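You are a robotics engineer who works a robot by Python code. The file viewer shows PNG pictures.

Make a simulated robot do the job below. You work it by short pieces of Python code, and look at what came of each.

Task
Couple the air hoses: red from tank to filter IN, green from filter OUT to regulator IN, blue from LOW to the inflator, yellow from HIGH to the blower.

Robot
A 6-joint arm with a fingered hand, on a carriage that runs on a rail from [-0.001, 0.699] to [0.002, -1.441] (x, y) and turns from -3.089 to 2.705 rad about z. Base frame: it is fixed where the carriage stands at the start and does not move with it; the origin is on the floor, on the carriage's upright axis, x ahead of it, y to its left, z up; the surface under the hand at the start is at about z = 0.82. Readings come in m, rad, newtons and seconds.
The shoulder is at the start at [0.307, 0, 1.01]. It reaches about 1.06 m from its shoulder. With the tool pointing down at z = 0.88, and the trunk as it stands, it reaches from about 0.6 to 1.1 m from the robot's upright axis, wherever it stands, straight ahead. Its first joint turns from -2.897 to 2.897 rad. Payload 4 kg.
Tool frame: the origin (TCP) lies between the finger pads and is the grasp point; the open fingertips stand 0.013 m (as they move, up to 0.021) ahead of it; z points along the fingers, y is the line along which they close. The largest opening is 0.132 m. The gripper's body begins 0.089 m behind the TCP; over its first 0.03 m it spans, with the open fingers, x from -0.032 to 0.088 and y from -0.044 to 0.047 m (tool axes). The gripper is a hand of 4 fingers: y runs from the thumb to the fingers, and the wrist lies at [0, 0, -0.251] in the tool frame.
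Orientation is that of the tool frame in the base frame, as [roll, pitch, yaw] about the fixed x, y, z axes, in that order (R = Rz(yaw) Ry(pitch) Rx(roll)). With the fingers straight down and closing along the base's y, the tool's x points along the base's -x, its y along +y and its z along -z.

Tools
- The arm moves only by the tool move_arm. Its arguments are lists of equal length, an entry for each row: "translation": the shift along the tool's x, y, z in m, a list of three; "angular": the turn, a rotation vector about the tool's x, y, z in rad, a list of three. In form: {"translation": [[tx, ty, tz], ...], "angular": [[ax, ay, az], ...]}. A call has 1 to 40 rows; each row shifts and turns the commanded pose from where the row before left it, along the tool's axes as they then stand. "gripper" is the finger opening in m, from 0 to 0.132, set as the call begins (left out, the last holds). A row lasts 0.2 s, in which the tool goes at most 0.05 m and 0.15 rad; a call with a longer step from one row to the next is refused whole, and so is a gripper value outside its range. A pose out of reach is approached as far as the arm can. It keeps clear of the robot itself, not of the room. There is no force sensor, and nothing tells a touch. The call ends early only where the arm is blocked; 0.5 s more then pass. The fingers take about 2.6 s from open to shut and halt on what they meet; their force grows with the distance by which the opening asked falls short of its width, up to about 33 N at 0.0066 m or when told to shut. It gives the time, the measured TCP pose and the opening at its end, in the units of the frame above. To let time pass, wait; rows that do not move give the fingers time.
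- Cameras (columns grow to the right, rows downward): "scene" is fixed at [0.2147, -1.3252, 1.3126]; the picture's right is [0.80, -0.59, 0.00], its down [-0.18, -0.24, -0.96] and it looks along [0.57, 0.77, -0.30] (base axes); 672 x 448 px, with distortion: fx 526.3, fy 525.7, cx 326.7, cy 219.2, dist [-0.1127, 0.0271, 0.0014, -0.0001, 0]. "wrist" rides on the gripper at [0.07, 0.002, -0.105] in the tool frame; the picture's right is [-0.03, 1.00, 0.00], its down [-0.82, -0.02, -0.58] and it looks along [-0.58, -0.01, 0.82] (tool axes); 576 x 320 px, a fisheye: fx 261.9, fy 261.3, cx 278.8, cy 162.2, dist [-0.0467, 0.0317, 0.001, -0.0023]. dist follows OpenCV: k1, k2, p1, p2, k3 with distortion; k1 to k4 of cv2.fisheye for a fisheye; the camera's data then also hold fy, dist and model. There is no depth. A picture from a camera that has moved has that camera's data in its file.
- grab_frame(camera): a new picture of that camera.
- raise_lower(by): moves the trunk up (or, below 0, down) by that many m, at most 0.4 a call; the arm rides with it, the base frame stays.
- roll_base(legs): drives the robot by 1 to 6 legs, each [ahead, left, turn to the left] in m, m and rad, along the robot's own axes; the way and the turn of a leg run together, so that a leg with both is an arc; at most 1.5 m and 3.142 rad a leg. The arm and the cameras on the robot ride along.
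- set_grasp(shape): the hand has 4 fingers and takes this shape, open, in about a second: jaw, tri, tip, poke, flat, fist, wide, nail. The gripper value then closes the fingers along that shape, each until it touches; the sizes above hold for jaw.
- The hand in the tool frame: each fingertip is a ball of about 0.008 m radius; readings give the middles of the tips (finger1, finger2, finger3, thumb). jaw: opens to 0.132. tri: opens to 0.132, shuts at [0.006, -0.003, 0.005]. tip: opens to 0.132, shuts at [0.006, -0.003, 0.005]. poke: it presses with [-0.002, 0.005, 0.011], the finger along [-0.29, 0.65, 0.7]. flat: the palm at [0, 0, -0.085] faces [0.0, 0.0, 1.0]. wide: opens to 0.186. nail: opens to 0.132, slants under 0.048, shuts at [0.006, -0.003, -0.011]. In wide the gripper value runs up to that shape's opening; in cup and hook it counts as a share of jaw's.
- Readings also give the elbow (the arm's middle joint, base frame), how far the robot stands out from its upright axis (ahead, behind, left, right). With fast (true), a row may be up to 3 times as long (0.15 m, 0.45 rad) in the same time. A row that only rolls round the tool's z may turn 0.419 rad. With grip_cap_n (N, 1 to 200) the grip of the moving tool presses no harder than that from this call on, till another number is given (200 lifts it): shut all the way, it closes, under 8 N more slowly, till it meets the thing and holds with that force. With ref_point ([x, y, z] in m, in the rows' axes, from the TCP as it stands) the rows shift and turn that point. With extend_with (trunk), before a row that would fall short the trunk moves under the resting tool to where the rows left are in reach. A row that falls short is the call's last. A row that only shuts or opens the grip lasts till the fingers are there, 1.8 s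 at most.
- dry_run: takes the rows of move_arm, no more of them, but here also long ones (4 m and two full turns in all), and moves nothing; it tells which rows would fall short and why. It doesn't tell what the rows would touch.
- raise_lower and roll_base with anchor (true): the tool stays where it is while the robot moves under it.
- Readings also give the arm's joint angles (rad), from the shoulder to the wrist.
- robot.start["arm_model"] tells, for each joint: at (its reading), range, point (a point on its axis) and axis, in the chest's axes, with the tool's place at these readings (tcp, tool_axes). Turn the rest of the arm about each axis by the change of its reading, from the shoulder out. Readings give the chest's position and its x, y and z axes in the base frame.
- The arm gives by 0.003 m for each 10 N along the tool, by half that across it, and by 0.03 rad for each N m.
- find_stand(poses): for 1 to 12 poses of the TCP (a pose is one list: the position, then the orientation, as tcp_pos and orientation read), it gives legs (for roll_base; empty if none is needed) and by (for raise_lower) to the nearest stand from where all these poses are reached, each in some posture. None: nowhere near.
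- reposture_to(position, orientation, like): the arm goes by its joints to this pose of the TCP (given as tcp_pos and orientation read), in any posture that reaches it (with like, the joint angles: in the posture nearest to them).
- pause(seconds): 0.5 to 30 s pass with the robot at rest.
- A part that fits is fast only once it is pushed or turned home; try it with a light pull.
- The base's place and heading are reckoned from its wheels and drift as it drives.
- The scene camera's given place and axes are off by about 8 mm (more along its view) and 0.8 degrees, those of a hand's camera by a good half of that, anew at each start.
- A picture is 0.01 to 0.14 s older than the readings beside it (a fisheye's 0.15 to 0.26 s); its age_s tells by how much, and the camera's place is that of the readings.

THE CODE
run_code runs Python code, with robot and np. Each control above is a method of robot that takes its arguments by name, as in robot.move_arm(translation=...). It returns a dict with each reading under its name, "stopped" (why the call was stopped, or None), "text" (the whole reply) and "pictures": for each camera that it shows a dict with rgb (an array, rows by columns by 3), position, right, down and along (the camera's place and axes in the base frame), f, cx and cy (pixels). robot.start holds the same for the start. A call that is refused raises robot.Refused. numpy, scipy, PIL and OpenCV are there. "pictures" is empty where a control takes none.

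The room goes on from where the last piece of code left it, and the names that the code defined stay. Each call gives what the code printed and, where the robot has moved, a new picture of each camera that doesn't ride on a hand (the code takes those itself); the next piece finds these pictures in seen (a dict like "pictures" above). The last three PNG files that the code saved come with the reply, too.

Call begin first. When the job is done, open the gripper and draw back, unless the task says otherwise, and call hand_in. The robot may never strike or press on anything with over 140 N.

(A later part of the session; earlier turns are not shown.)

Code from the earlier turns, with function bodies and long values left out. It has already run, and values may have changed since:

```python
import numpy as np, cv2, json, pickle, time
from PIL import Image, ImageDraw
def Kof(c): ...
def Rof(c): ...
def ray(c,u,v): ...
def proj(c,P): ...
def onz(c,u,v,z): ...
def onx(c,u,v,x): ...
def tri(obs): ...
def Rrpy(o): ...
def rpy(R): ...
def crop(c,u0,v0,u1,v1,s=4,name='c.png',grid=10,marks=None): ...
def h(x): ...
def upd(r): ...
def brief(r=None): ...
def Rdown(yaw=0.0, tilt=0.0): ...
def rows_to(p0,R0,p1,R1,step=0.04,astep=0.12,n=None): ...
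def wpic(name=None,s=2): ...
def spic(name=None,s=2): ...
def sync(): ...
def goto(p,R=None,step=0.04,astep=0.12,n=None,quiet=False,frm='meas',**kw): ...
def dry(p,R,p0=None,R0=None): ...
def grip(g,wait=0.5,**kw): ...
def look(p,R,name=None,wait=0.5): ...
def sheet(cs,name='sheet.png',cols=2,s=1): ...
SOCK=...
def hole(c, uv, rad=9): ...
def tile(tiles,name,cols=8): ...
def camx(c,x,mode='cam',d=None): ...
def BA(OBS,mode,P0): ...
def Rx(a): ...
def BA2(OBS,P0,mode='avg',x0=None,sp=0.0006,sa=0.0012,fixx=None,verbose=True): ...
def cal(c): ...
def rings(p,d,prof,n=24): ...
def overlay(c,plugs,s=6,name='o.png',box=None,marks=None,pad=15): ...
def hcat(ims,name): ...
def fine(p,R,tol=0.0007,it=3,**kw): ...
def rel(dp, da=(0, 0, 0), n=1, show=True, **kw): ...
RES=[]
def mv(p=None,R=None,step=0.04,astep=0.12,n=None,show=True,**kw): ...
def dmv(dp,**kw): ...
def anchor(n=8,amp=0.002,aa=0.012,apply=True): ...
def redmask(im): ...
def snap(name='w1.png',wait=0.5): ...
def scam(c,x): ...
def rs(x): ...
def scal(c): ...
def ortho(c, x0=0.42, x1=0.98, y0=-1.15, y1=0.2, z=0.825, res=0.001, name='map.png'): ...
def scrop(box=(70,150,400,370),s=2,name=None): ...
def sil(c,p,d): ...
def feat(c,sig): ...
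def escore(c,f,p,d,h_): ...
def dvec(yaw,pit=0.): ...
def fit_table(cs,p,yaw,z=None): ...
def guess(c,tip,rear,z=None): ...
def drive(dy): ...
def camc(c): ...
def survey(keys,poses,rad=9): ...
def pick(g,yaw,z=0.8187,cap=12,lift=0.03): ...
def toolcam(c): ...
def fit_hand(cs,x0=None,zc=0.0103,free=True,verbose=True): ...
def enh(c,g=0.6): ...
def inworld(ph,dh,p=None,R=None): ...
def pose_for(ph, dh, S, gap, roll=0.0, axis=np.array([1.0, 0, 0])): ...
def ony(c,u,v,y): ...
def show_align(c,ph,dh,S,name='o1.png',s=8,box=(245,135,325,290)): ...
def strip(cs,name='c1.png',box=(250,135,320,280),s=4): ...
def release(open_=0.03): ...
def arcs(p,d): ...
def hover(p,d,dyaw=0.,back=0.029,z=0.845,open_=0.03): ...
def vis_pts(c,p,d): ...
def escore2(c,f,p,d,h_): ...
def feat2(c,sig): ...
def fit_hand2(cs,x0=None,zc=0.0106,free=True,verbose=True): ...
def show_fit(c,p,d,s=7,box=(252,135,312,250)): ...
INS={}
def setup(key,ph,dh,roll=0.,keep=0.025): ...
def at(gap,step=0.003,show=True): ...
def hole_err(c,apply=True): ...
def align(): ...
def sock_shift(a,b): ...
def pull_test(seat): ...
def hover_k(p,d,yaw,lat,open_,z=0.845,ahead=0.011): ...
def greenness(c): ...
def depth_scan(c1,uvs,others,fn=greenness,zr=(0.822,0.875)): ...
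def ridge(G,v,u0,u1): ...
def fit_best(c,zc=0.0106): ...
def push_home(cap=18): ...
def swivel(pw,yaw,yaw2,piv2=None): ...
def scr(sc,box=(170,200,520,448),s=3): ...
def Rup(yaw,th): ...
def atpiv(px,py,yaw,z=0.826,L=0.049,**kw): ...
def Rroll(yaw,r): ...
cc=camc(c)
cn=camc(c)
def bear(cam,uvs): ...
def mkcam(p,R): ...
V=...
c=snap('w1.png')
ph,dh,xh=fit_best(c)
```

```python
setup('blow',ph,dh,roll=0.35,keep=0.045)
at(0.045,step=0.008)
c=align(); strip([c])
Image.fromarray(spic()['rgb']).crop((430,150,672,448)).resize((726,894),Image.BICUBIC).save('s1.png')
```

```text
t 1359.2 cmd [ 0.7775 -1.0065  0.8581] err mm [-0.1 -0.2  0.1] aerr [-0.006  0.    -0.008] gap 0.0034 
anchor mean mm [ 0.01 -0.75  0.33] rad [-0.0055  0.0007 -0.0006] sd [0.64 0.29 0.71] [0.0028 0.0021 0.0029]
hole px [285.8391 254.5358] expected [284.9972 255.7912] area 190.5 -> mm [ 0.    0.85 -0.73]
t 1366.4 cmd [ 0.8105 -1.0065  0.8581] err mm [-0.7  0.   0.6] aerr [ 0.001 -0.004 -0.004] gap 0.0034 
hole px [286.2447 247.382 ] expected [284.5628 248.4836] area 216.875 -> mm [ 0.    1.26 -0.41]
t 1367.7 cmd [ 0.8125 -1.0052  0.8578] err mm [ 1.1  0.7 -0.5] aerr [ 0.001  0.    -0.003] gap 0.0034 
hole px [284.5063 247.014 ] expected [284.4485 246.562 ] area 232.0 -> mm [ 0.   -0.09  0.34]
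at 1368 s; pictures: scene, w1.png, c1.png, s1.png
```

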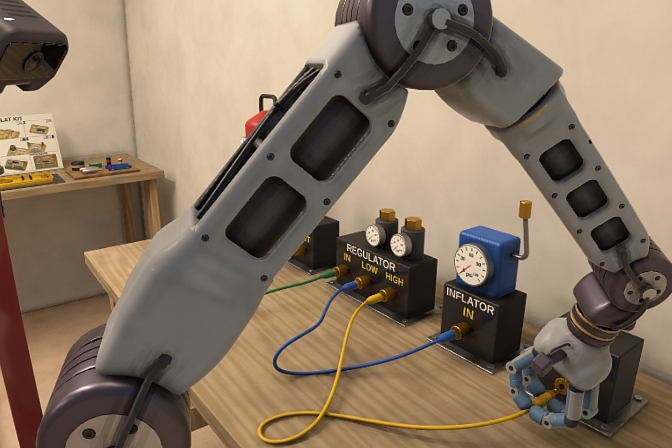

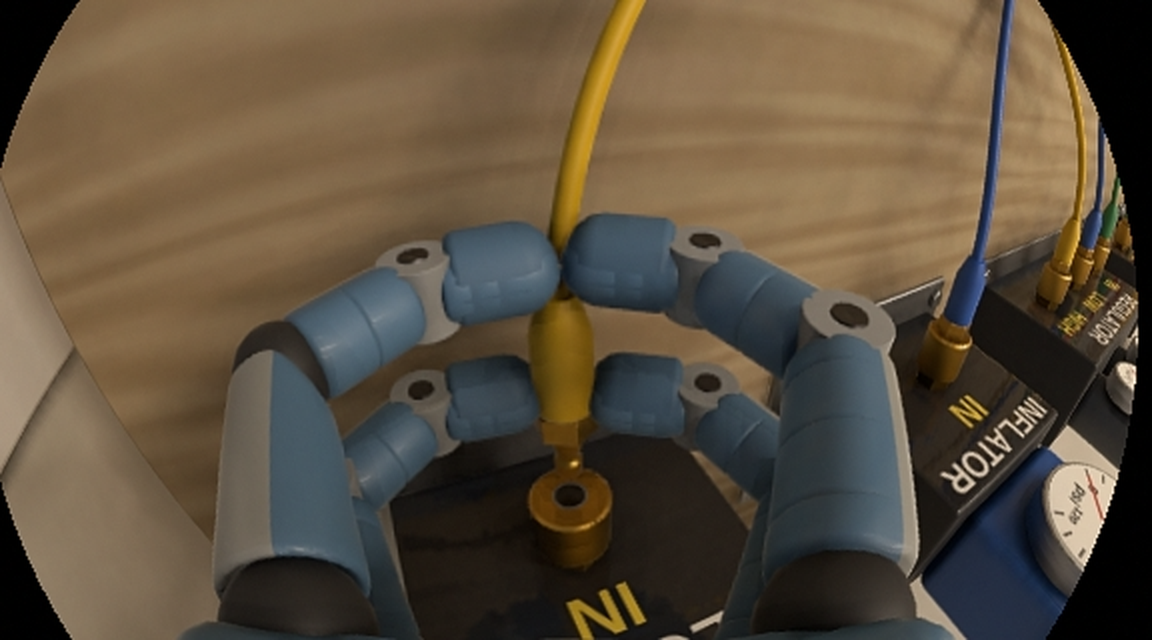

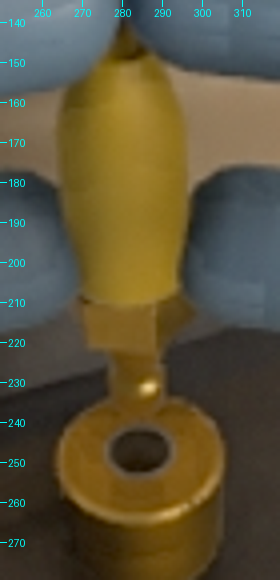

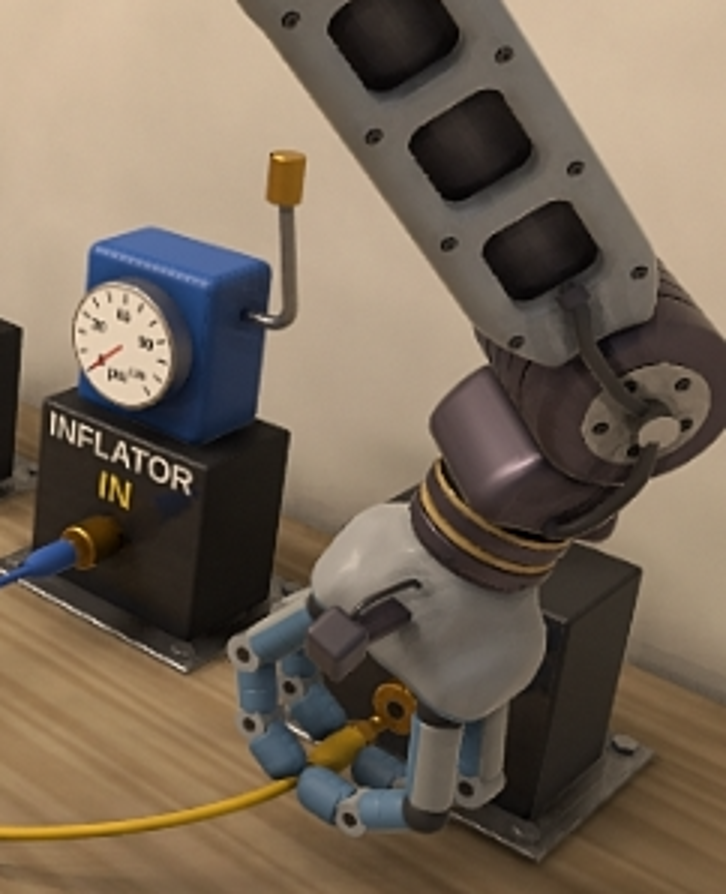

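```python
INS['S']+=np.array([0,0.0001,0.0003])
cs=[]
for gap in [0.003,-0.002,-0.006]:
    at(gap); cs.append(snap(None))
strip(cs)
```

```text
t 1369.1 cmd [ 0.8195 -1.0051  0.8581] err mm [ 0.1 -0.6 -0.2] aerr [ 0.001  0.    -0.003] gap 0.0034 
t 1370.6 cmd [ 0.8245 -1.0051  0.8581] err mm [1.6 0.3 0.8] aerr [ 0.001 -0.004 -0.005] gap 0.0034 
t 1371.6 cmd [ 0.8285 -1.0051  0.8581] err mm [-0.9 -0.5  0.6] aerr [ 0.001 -0.004 -0.005] gap 0.0036
at 1372 s; pictures: scene, c1.png
```

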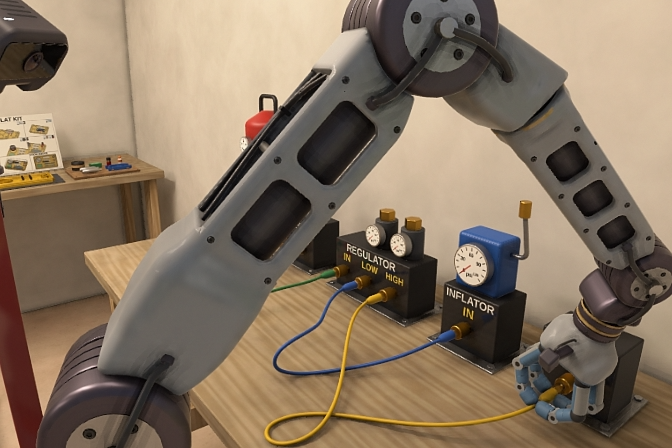

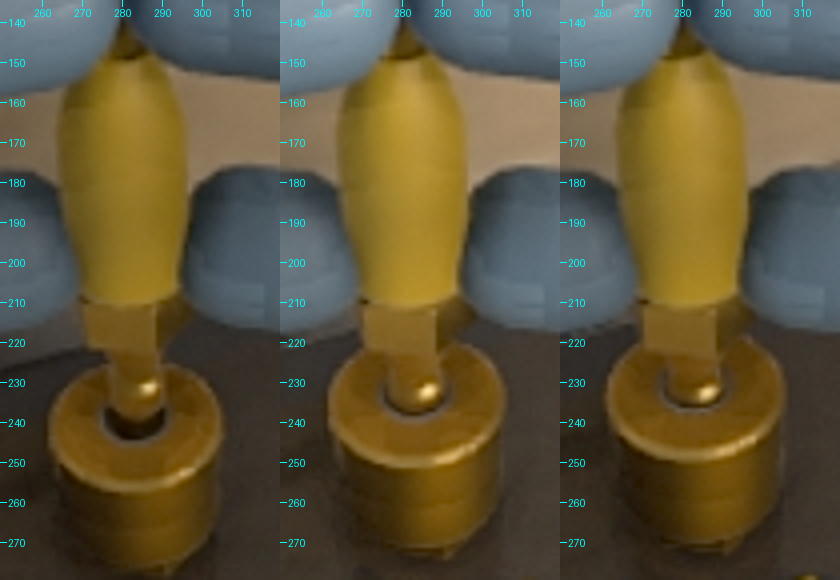

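```python
cs=cs[-1:]
for gap in [-0.009,-0.012]:
    at(gap); cs.append(snap(None))
strip(cs)
```

```text
t 1372.6 cmd [ 0.8315 -1.0051  0.8581] err mm [-1.5  0.1 -0.9] aerr [ 0.002 -0.002 -0.005] gap 0.0036 
t 1373.8 cmd [ 0.8345 -1.0051  0.8581] err mm [-1.2 -0.9 -0.3] aerr [-0.    -0.004 -0.007] gap 0.003
at 1374 s; pictures: scene, c1.png
```

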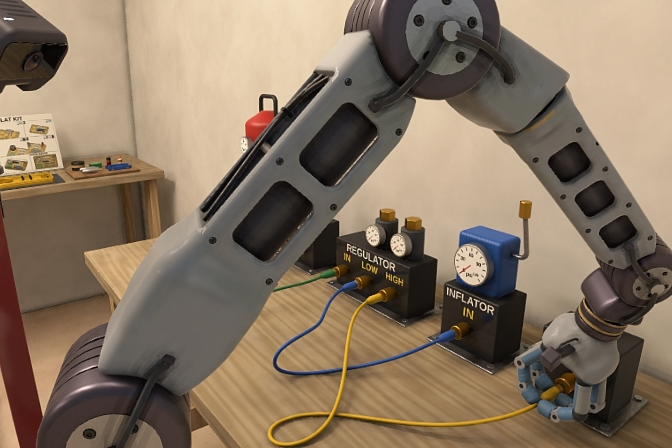

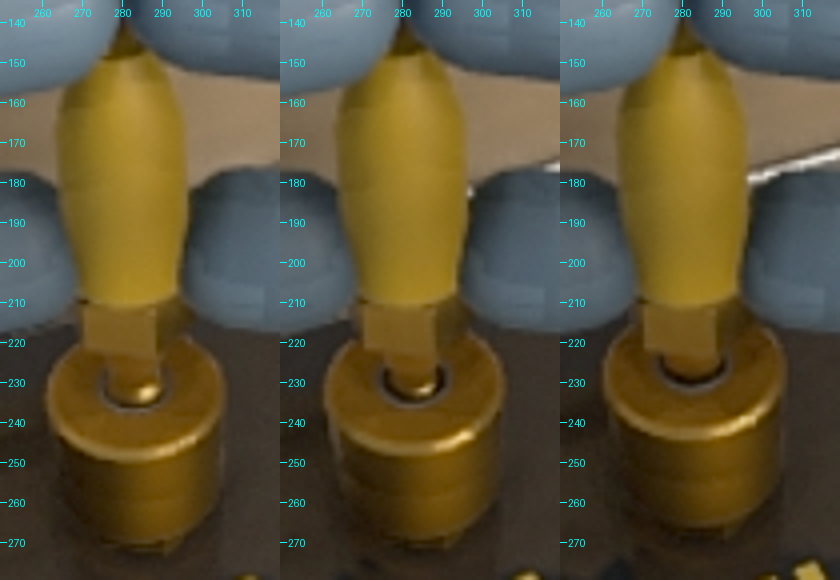

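```python
cs=[]
at(-0.015); cs.append(snap(None)); grip(0.0,wait=0.5,grip_cap_n=18)
for gap in [-0.018,-0.020,-0.022,-0.024,-0.0255,-0.027]:
    at(gap); cs.append(snap(None)); sh=sock_shift(cs[-2],cs[-1]); print('    socket shift px',sh)
    if gap<-0.025 and (abs(sh[1])<0.4 or RES[-1][0]<-0.0075): break
INS['seat']=gap-RES[-1][0]; print('seat gap est',INS['seat'])
strip(cs,s=3)
```

```text
t 1374.8 cmd [ 0.8375 -1.0051  0.8581] err mm [-3.3  0.4  2.2] aerr [-0.    -0.004 -0.007] gap 0.0035 
gap 0.0042 [[0.0184, 0.008, -0.0078], [-0.018, 0.0131, -0.0121], [-0.0175, -0.0136, -0.0115], [0.0171, -0.0077, -0.0109]]
t 1376.8 cmd [ 0.8405 -1.0051  0.8581] err mm [-6.6 -0.3  0.4] aerr [ 0.003 -0.002 -0.006] gap 0.0042 
    socket shift px [ 0.1014 -0.5179]
t 1377.8 cmd [ 0.8425 -1.0051  0.8581] err mm [-6.7  0.9  1.2] aerr [ 0.003 -0.002 -0.006] gap 0.0042 
    socket shift px [ 0.0022 -0.6894]
t 1378.9 cmd [ 0.8445 -1.0051  0.8581] err mm [-7.4  0.4  0.5] aerr [ 0.003 -0.002 -0.006] gap 0.0037 
    socket shift px [-0.0179 -1.9616]
t 1379.9 cmd [ 0.8465 -1.0051  0.8581] err mm [-9.4 -1.1  1.1] aerr [ 0.002  0.    -0.005] gap 0.0041 
    socket shift px [ 0.0688 -1.5133]
t 1380.9 cmd [ 0.848  -1.0051  0.8581] err mm [-5.5 -0.9  1.5] aerr [ 0.002  0.    -0.005] gap 0.0041 
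    socket shift px [ 0.0645 -3.5869]
t 1381.8 cmd [ 0.8495 -1.0051  0.8581] err mm [-6.8 -0.9  1.6] aerr [ 0.002  0.002 -0.003] gap 0.0041 
    socket shift px [-0.0341 -0.2358]
seat gap est -0.020227149650627305
at 1382 s; pictures: scene, c1.png
```

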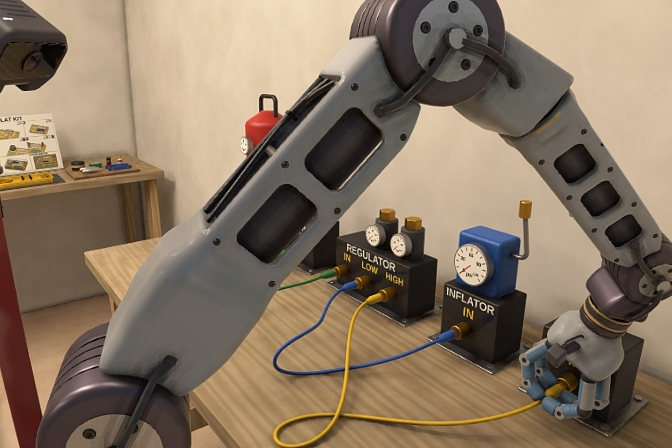

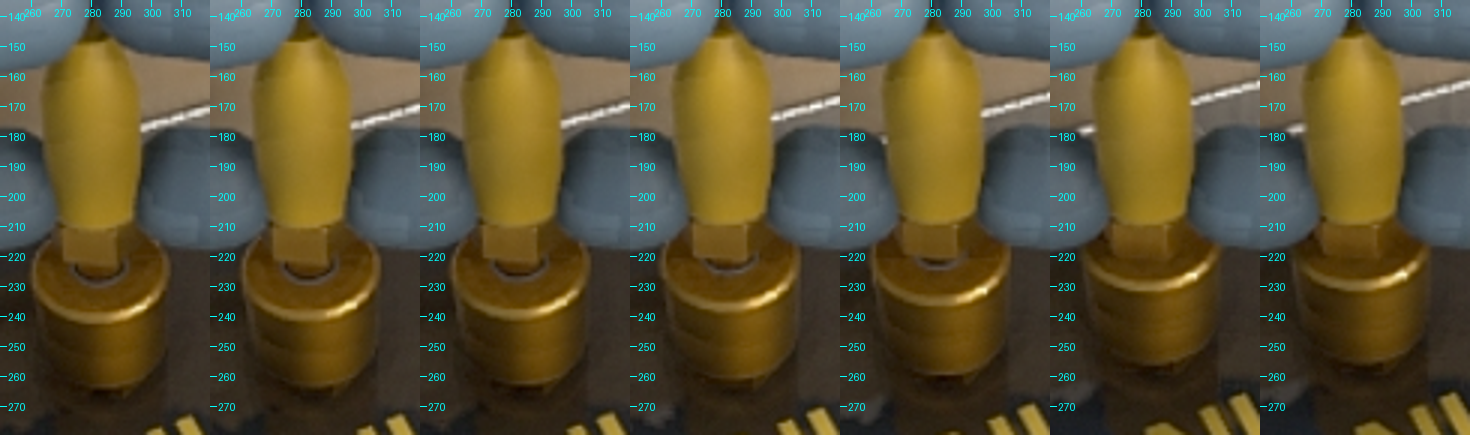

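```python
pull_test(INS['seat'])
```

```text
t 1383.1 cmd [ 0.8427 -1.0051  0.8581] err mm [-2.6 -1.1  0.7] aerr [ 0.001 -0.004 -0.006] gap 0.0042 
t 1384.1 cmd [ 0.8397 -1.0051  0.8581] err mm [-0.1 -1.1  0.7] aerr [ 0.003 -0.003 -0.002] gap 0.0042 
t 1385.0 cmd [ 0.8427 -1.0051  0.8581] err mm [-3.  -1.2  0.9] aerr [ 0.001  0.    -0.003] gap 0.0042 
shift on pull [-0.0152  0.4505] back [0.0889 0.2603]
at 1386 s; pictures: scene, c2.png
```

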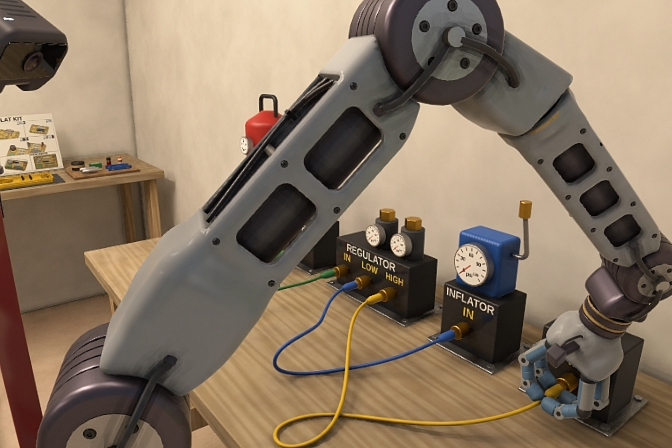

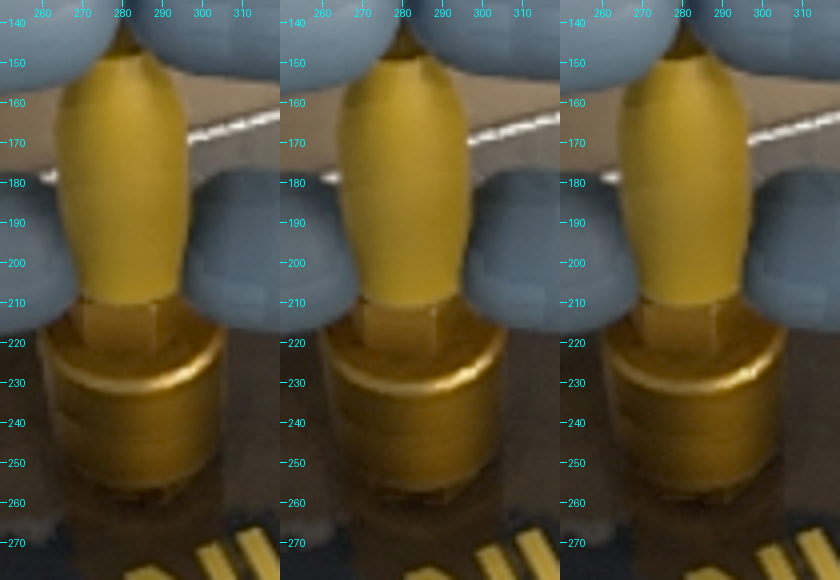

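```python
pull_test(INS['seat']+0.003)
```

```text
t 1385.9 cmd [ 0.8397 -1.0051  0.8581] err mm [ 0.8 -0.3  2.1] aerr [-0.    -0.005 -0.003] gap 0.0042 
t 1386.8 cmd [ 0.8367 -1.0051  0.8581] err mm [ 3.4 -0.5  2. ] aerr [-0.001 -0.003 -0.003] gap 0.0041 
t 1387.8 cmd [ 0.8397 -1.0051  0.8581] err mm [ 0.7 -0.5  1.9] aerr [ 0.001 -0.001 -0.002] gap 0.0041 
shift on pull [0.3723 0.4055] back [0.4289 0.2946]
at 1388 s; pictures: scene, c2.png
```

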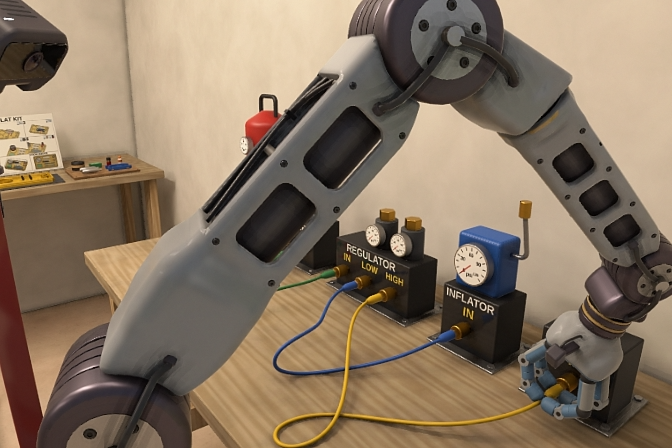

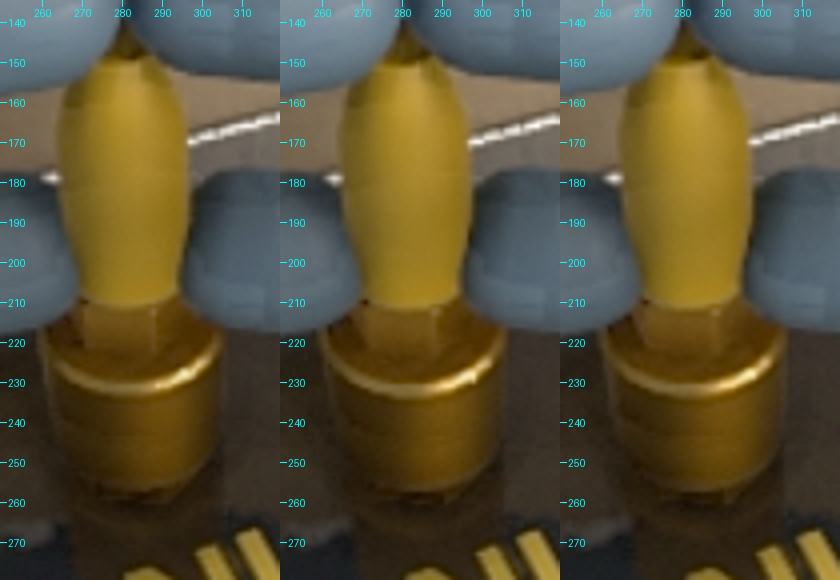

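```python
release()
mv([0.74,-1.0,0.95],Rroll(0,0.25),step=0.015)
mv([0.70,-0.92,1.0],Rdown(0),step=0.02)
c=snap('w1.png')
```

```text
gap 0.0313 [[0.0182, 0.0234, -0.0108], [-0.0177, 0.0231, -0.0117], [-0.0178, -0.0238, -0.0109], [0.0178, -0.0224, -0.0107]]
t 1394.4 cmd [ 0.74 -1.    0.95] err mm [ 0.1  1.3 -1.5] aerr [ 0.002  0.002 -0.002] gap 0.0313 
t 1396.1 cmd [ 0.7  -0.92  1.  ] err mm [-0.9  0.1 -0.9] aerr [-0.002 -0.003 -0.001] gap 0.0313
at 1397 s; pictures: scene, w1.png
```

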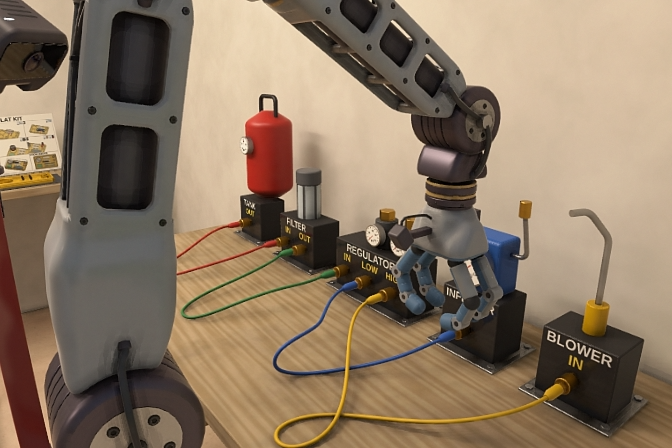

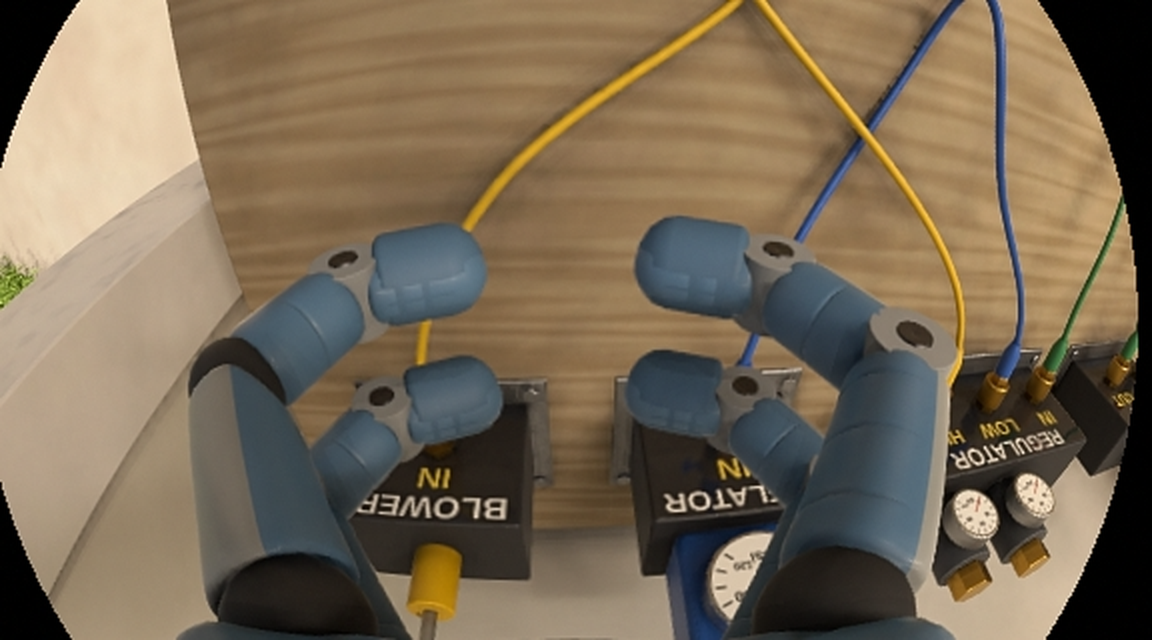

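```python
grip(0.07,wait=0.8,grip_cap_n=200)
tiles={}
def look(key):
    S=SOCK[key]; mv([0.77,S[1],0.935],Rdown(0),step=0.03,show=False); c=snap(None); cc=camc(c)
    u,v=np.ravel(proj(cc,np.array(S)))
    im=crop(enh(c,0.8),int(u)-30,int(v)-65,int(u)+30,int(v)+50,s=5,name=None); ImageDraw.Draw(im).text((120,30),key,fill=(255,255,255)); tiles[key]=im
for k in ['blow','infl','HIGH','LOW','rIN']: look(k)
mv([0.70,-0.72,1.02],Rdown(0),step=0.035,show=False)
drive(0.5)
for k in ['fOUT','fIN','tank']: look(k)
hcat([tiles[k] for k in ['tank','fIN','fOUT','rIN']],'c1.png'); hcat([tiles[k] for k in ['LOW','infl','HIGH','blow']],'c2.png')
mv([0.66,-0.25,1.10],Rdown(0),step=0.035); c=snap('w1.png')
```

```text
gap 0.0701 [[0.0183, 0.043, 0.0041], [-0.0175, 0.0432, 0.004], [-0.0181, -0.043, 0.0041], [0.0184, -0.0431, 0.0046]]
t 1413.3 p [0.7007, -0.2253, 1.0194] o [3.141, 0.002, 3.139] gap 0.0701 stopped None q [-0.38, 0.099, 0.0, 2.007, -0.002, 1.033, -1.169]
[-0.0015, -0.3942, 0.019]
anchor mean mm [-1.28  0.67  0.65] rad [-0.0002 -0.0007  0.0024] sd [0.69 0.49 0.56] [0.0011 0.0011 0.0013]
t 1424.7 cmd [ 0.66 -0.25  1.1 ] err mm [ 0.2 -0.6  1. ] aerr [ 0.001 -0.004  0.002] gap 0.0701
at 1425 s; pictures: scene, c1.png, c2.png, w1.png
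```

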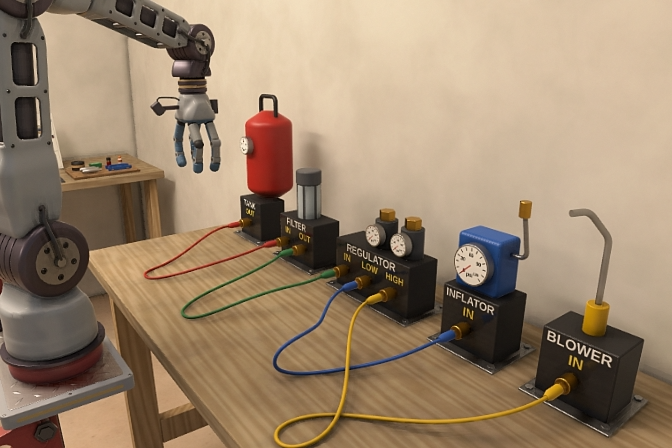

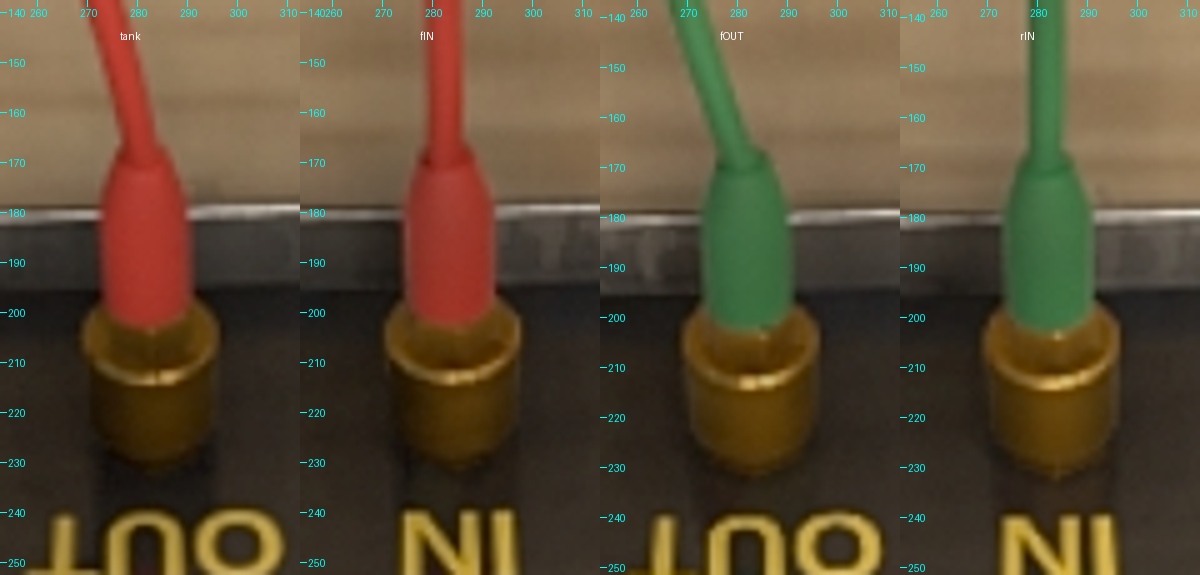

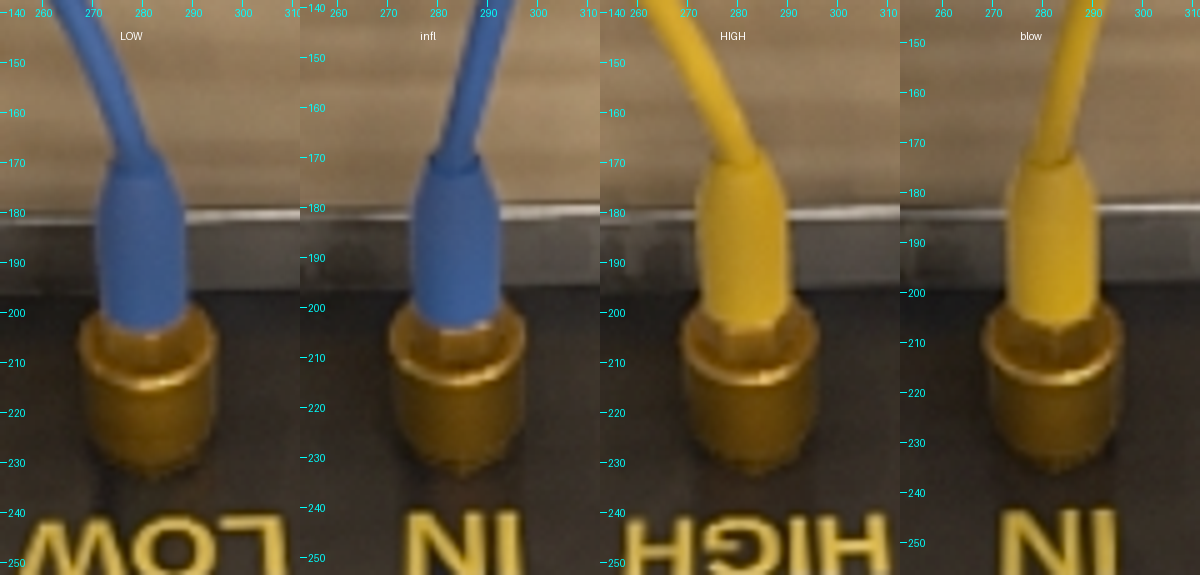

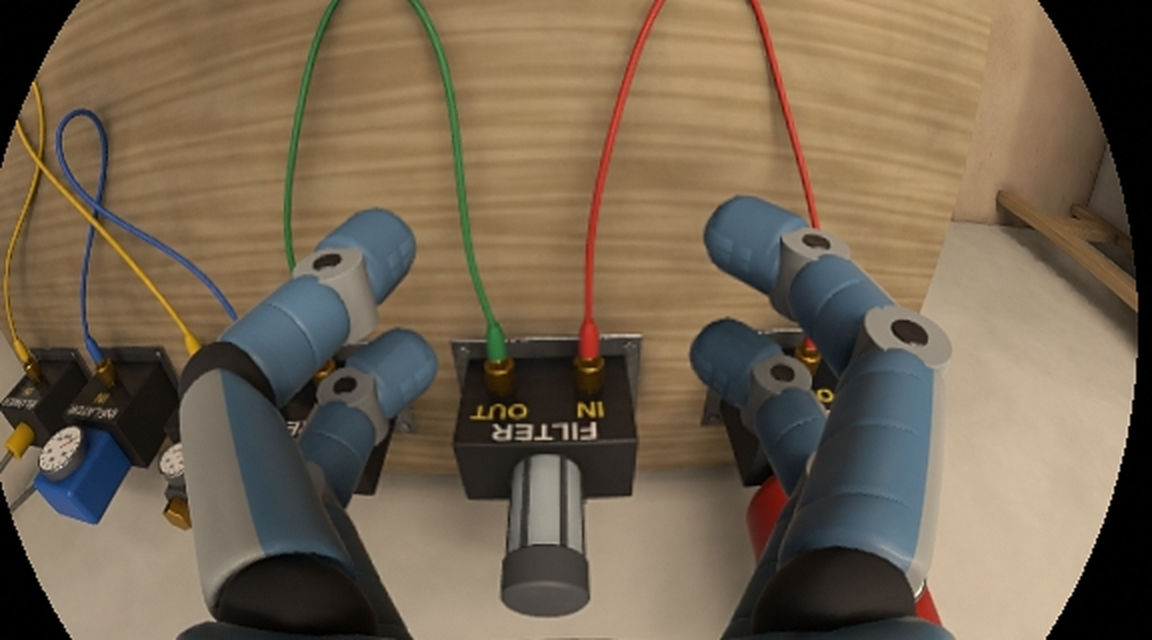

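```python
mv([0.64,-0.25,1.14],Rdown(0),step=0.03,gripper=0.13); upd(robot.pause(seconds=5)); brief()
scr(spic(),box=(130,170,672,448),s=2).save('s1.png')
```

```text
t 1426.0 cmd [ 0.64 -0.25  1.14] err mm [-1.  -0.7  0.7] aerr [-0.001 -0.004  0.002] gap 0.0953 
t 1431.0 p [0.6391, -0.2508, 1.1404] o [-3.141, 0.004, -3.14] gap 0.1307 stopped None q [-0.377, -0.131, 0.0, 1.929, -0.002, 1.342, -1.173]
at 1431 s; pictures: scene, s1.png
```

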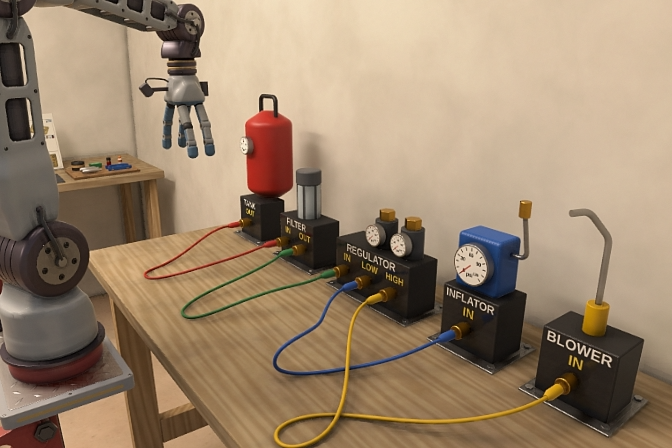

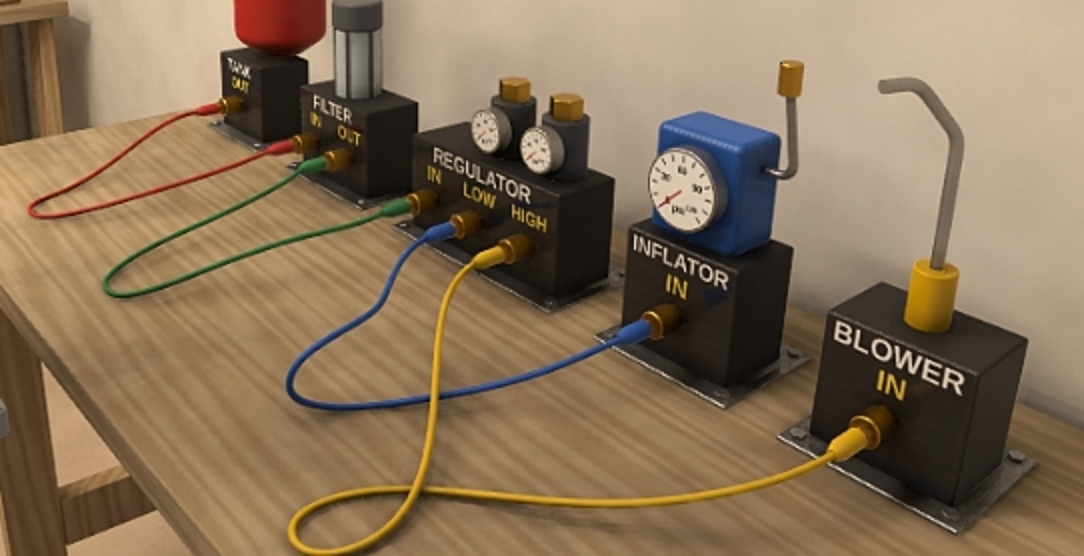

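Request:
hand_in()

```text
Handed in.
```

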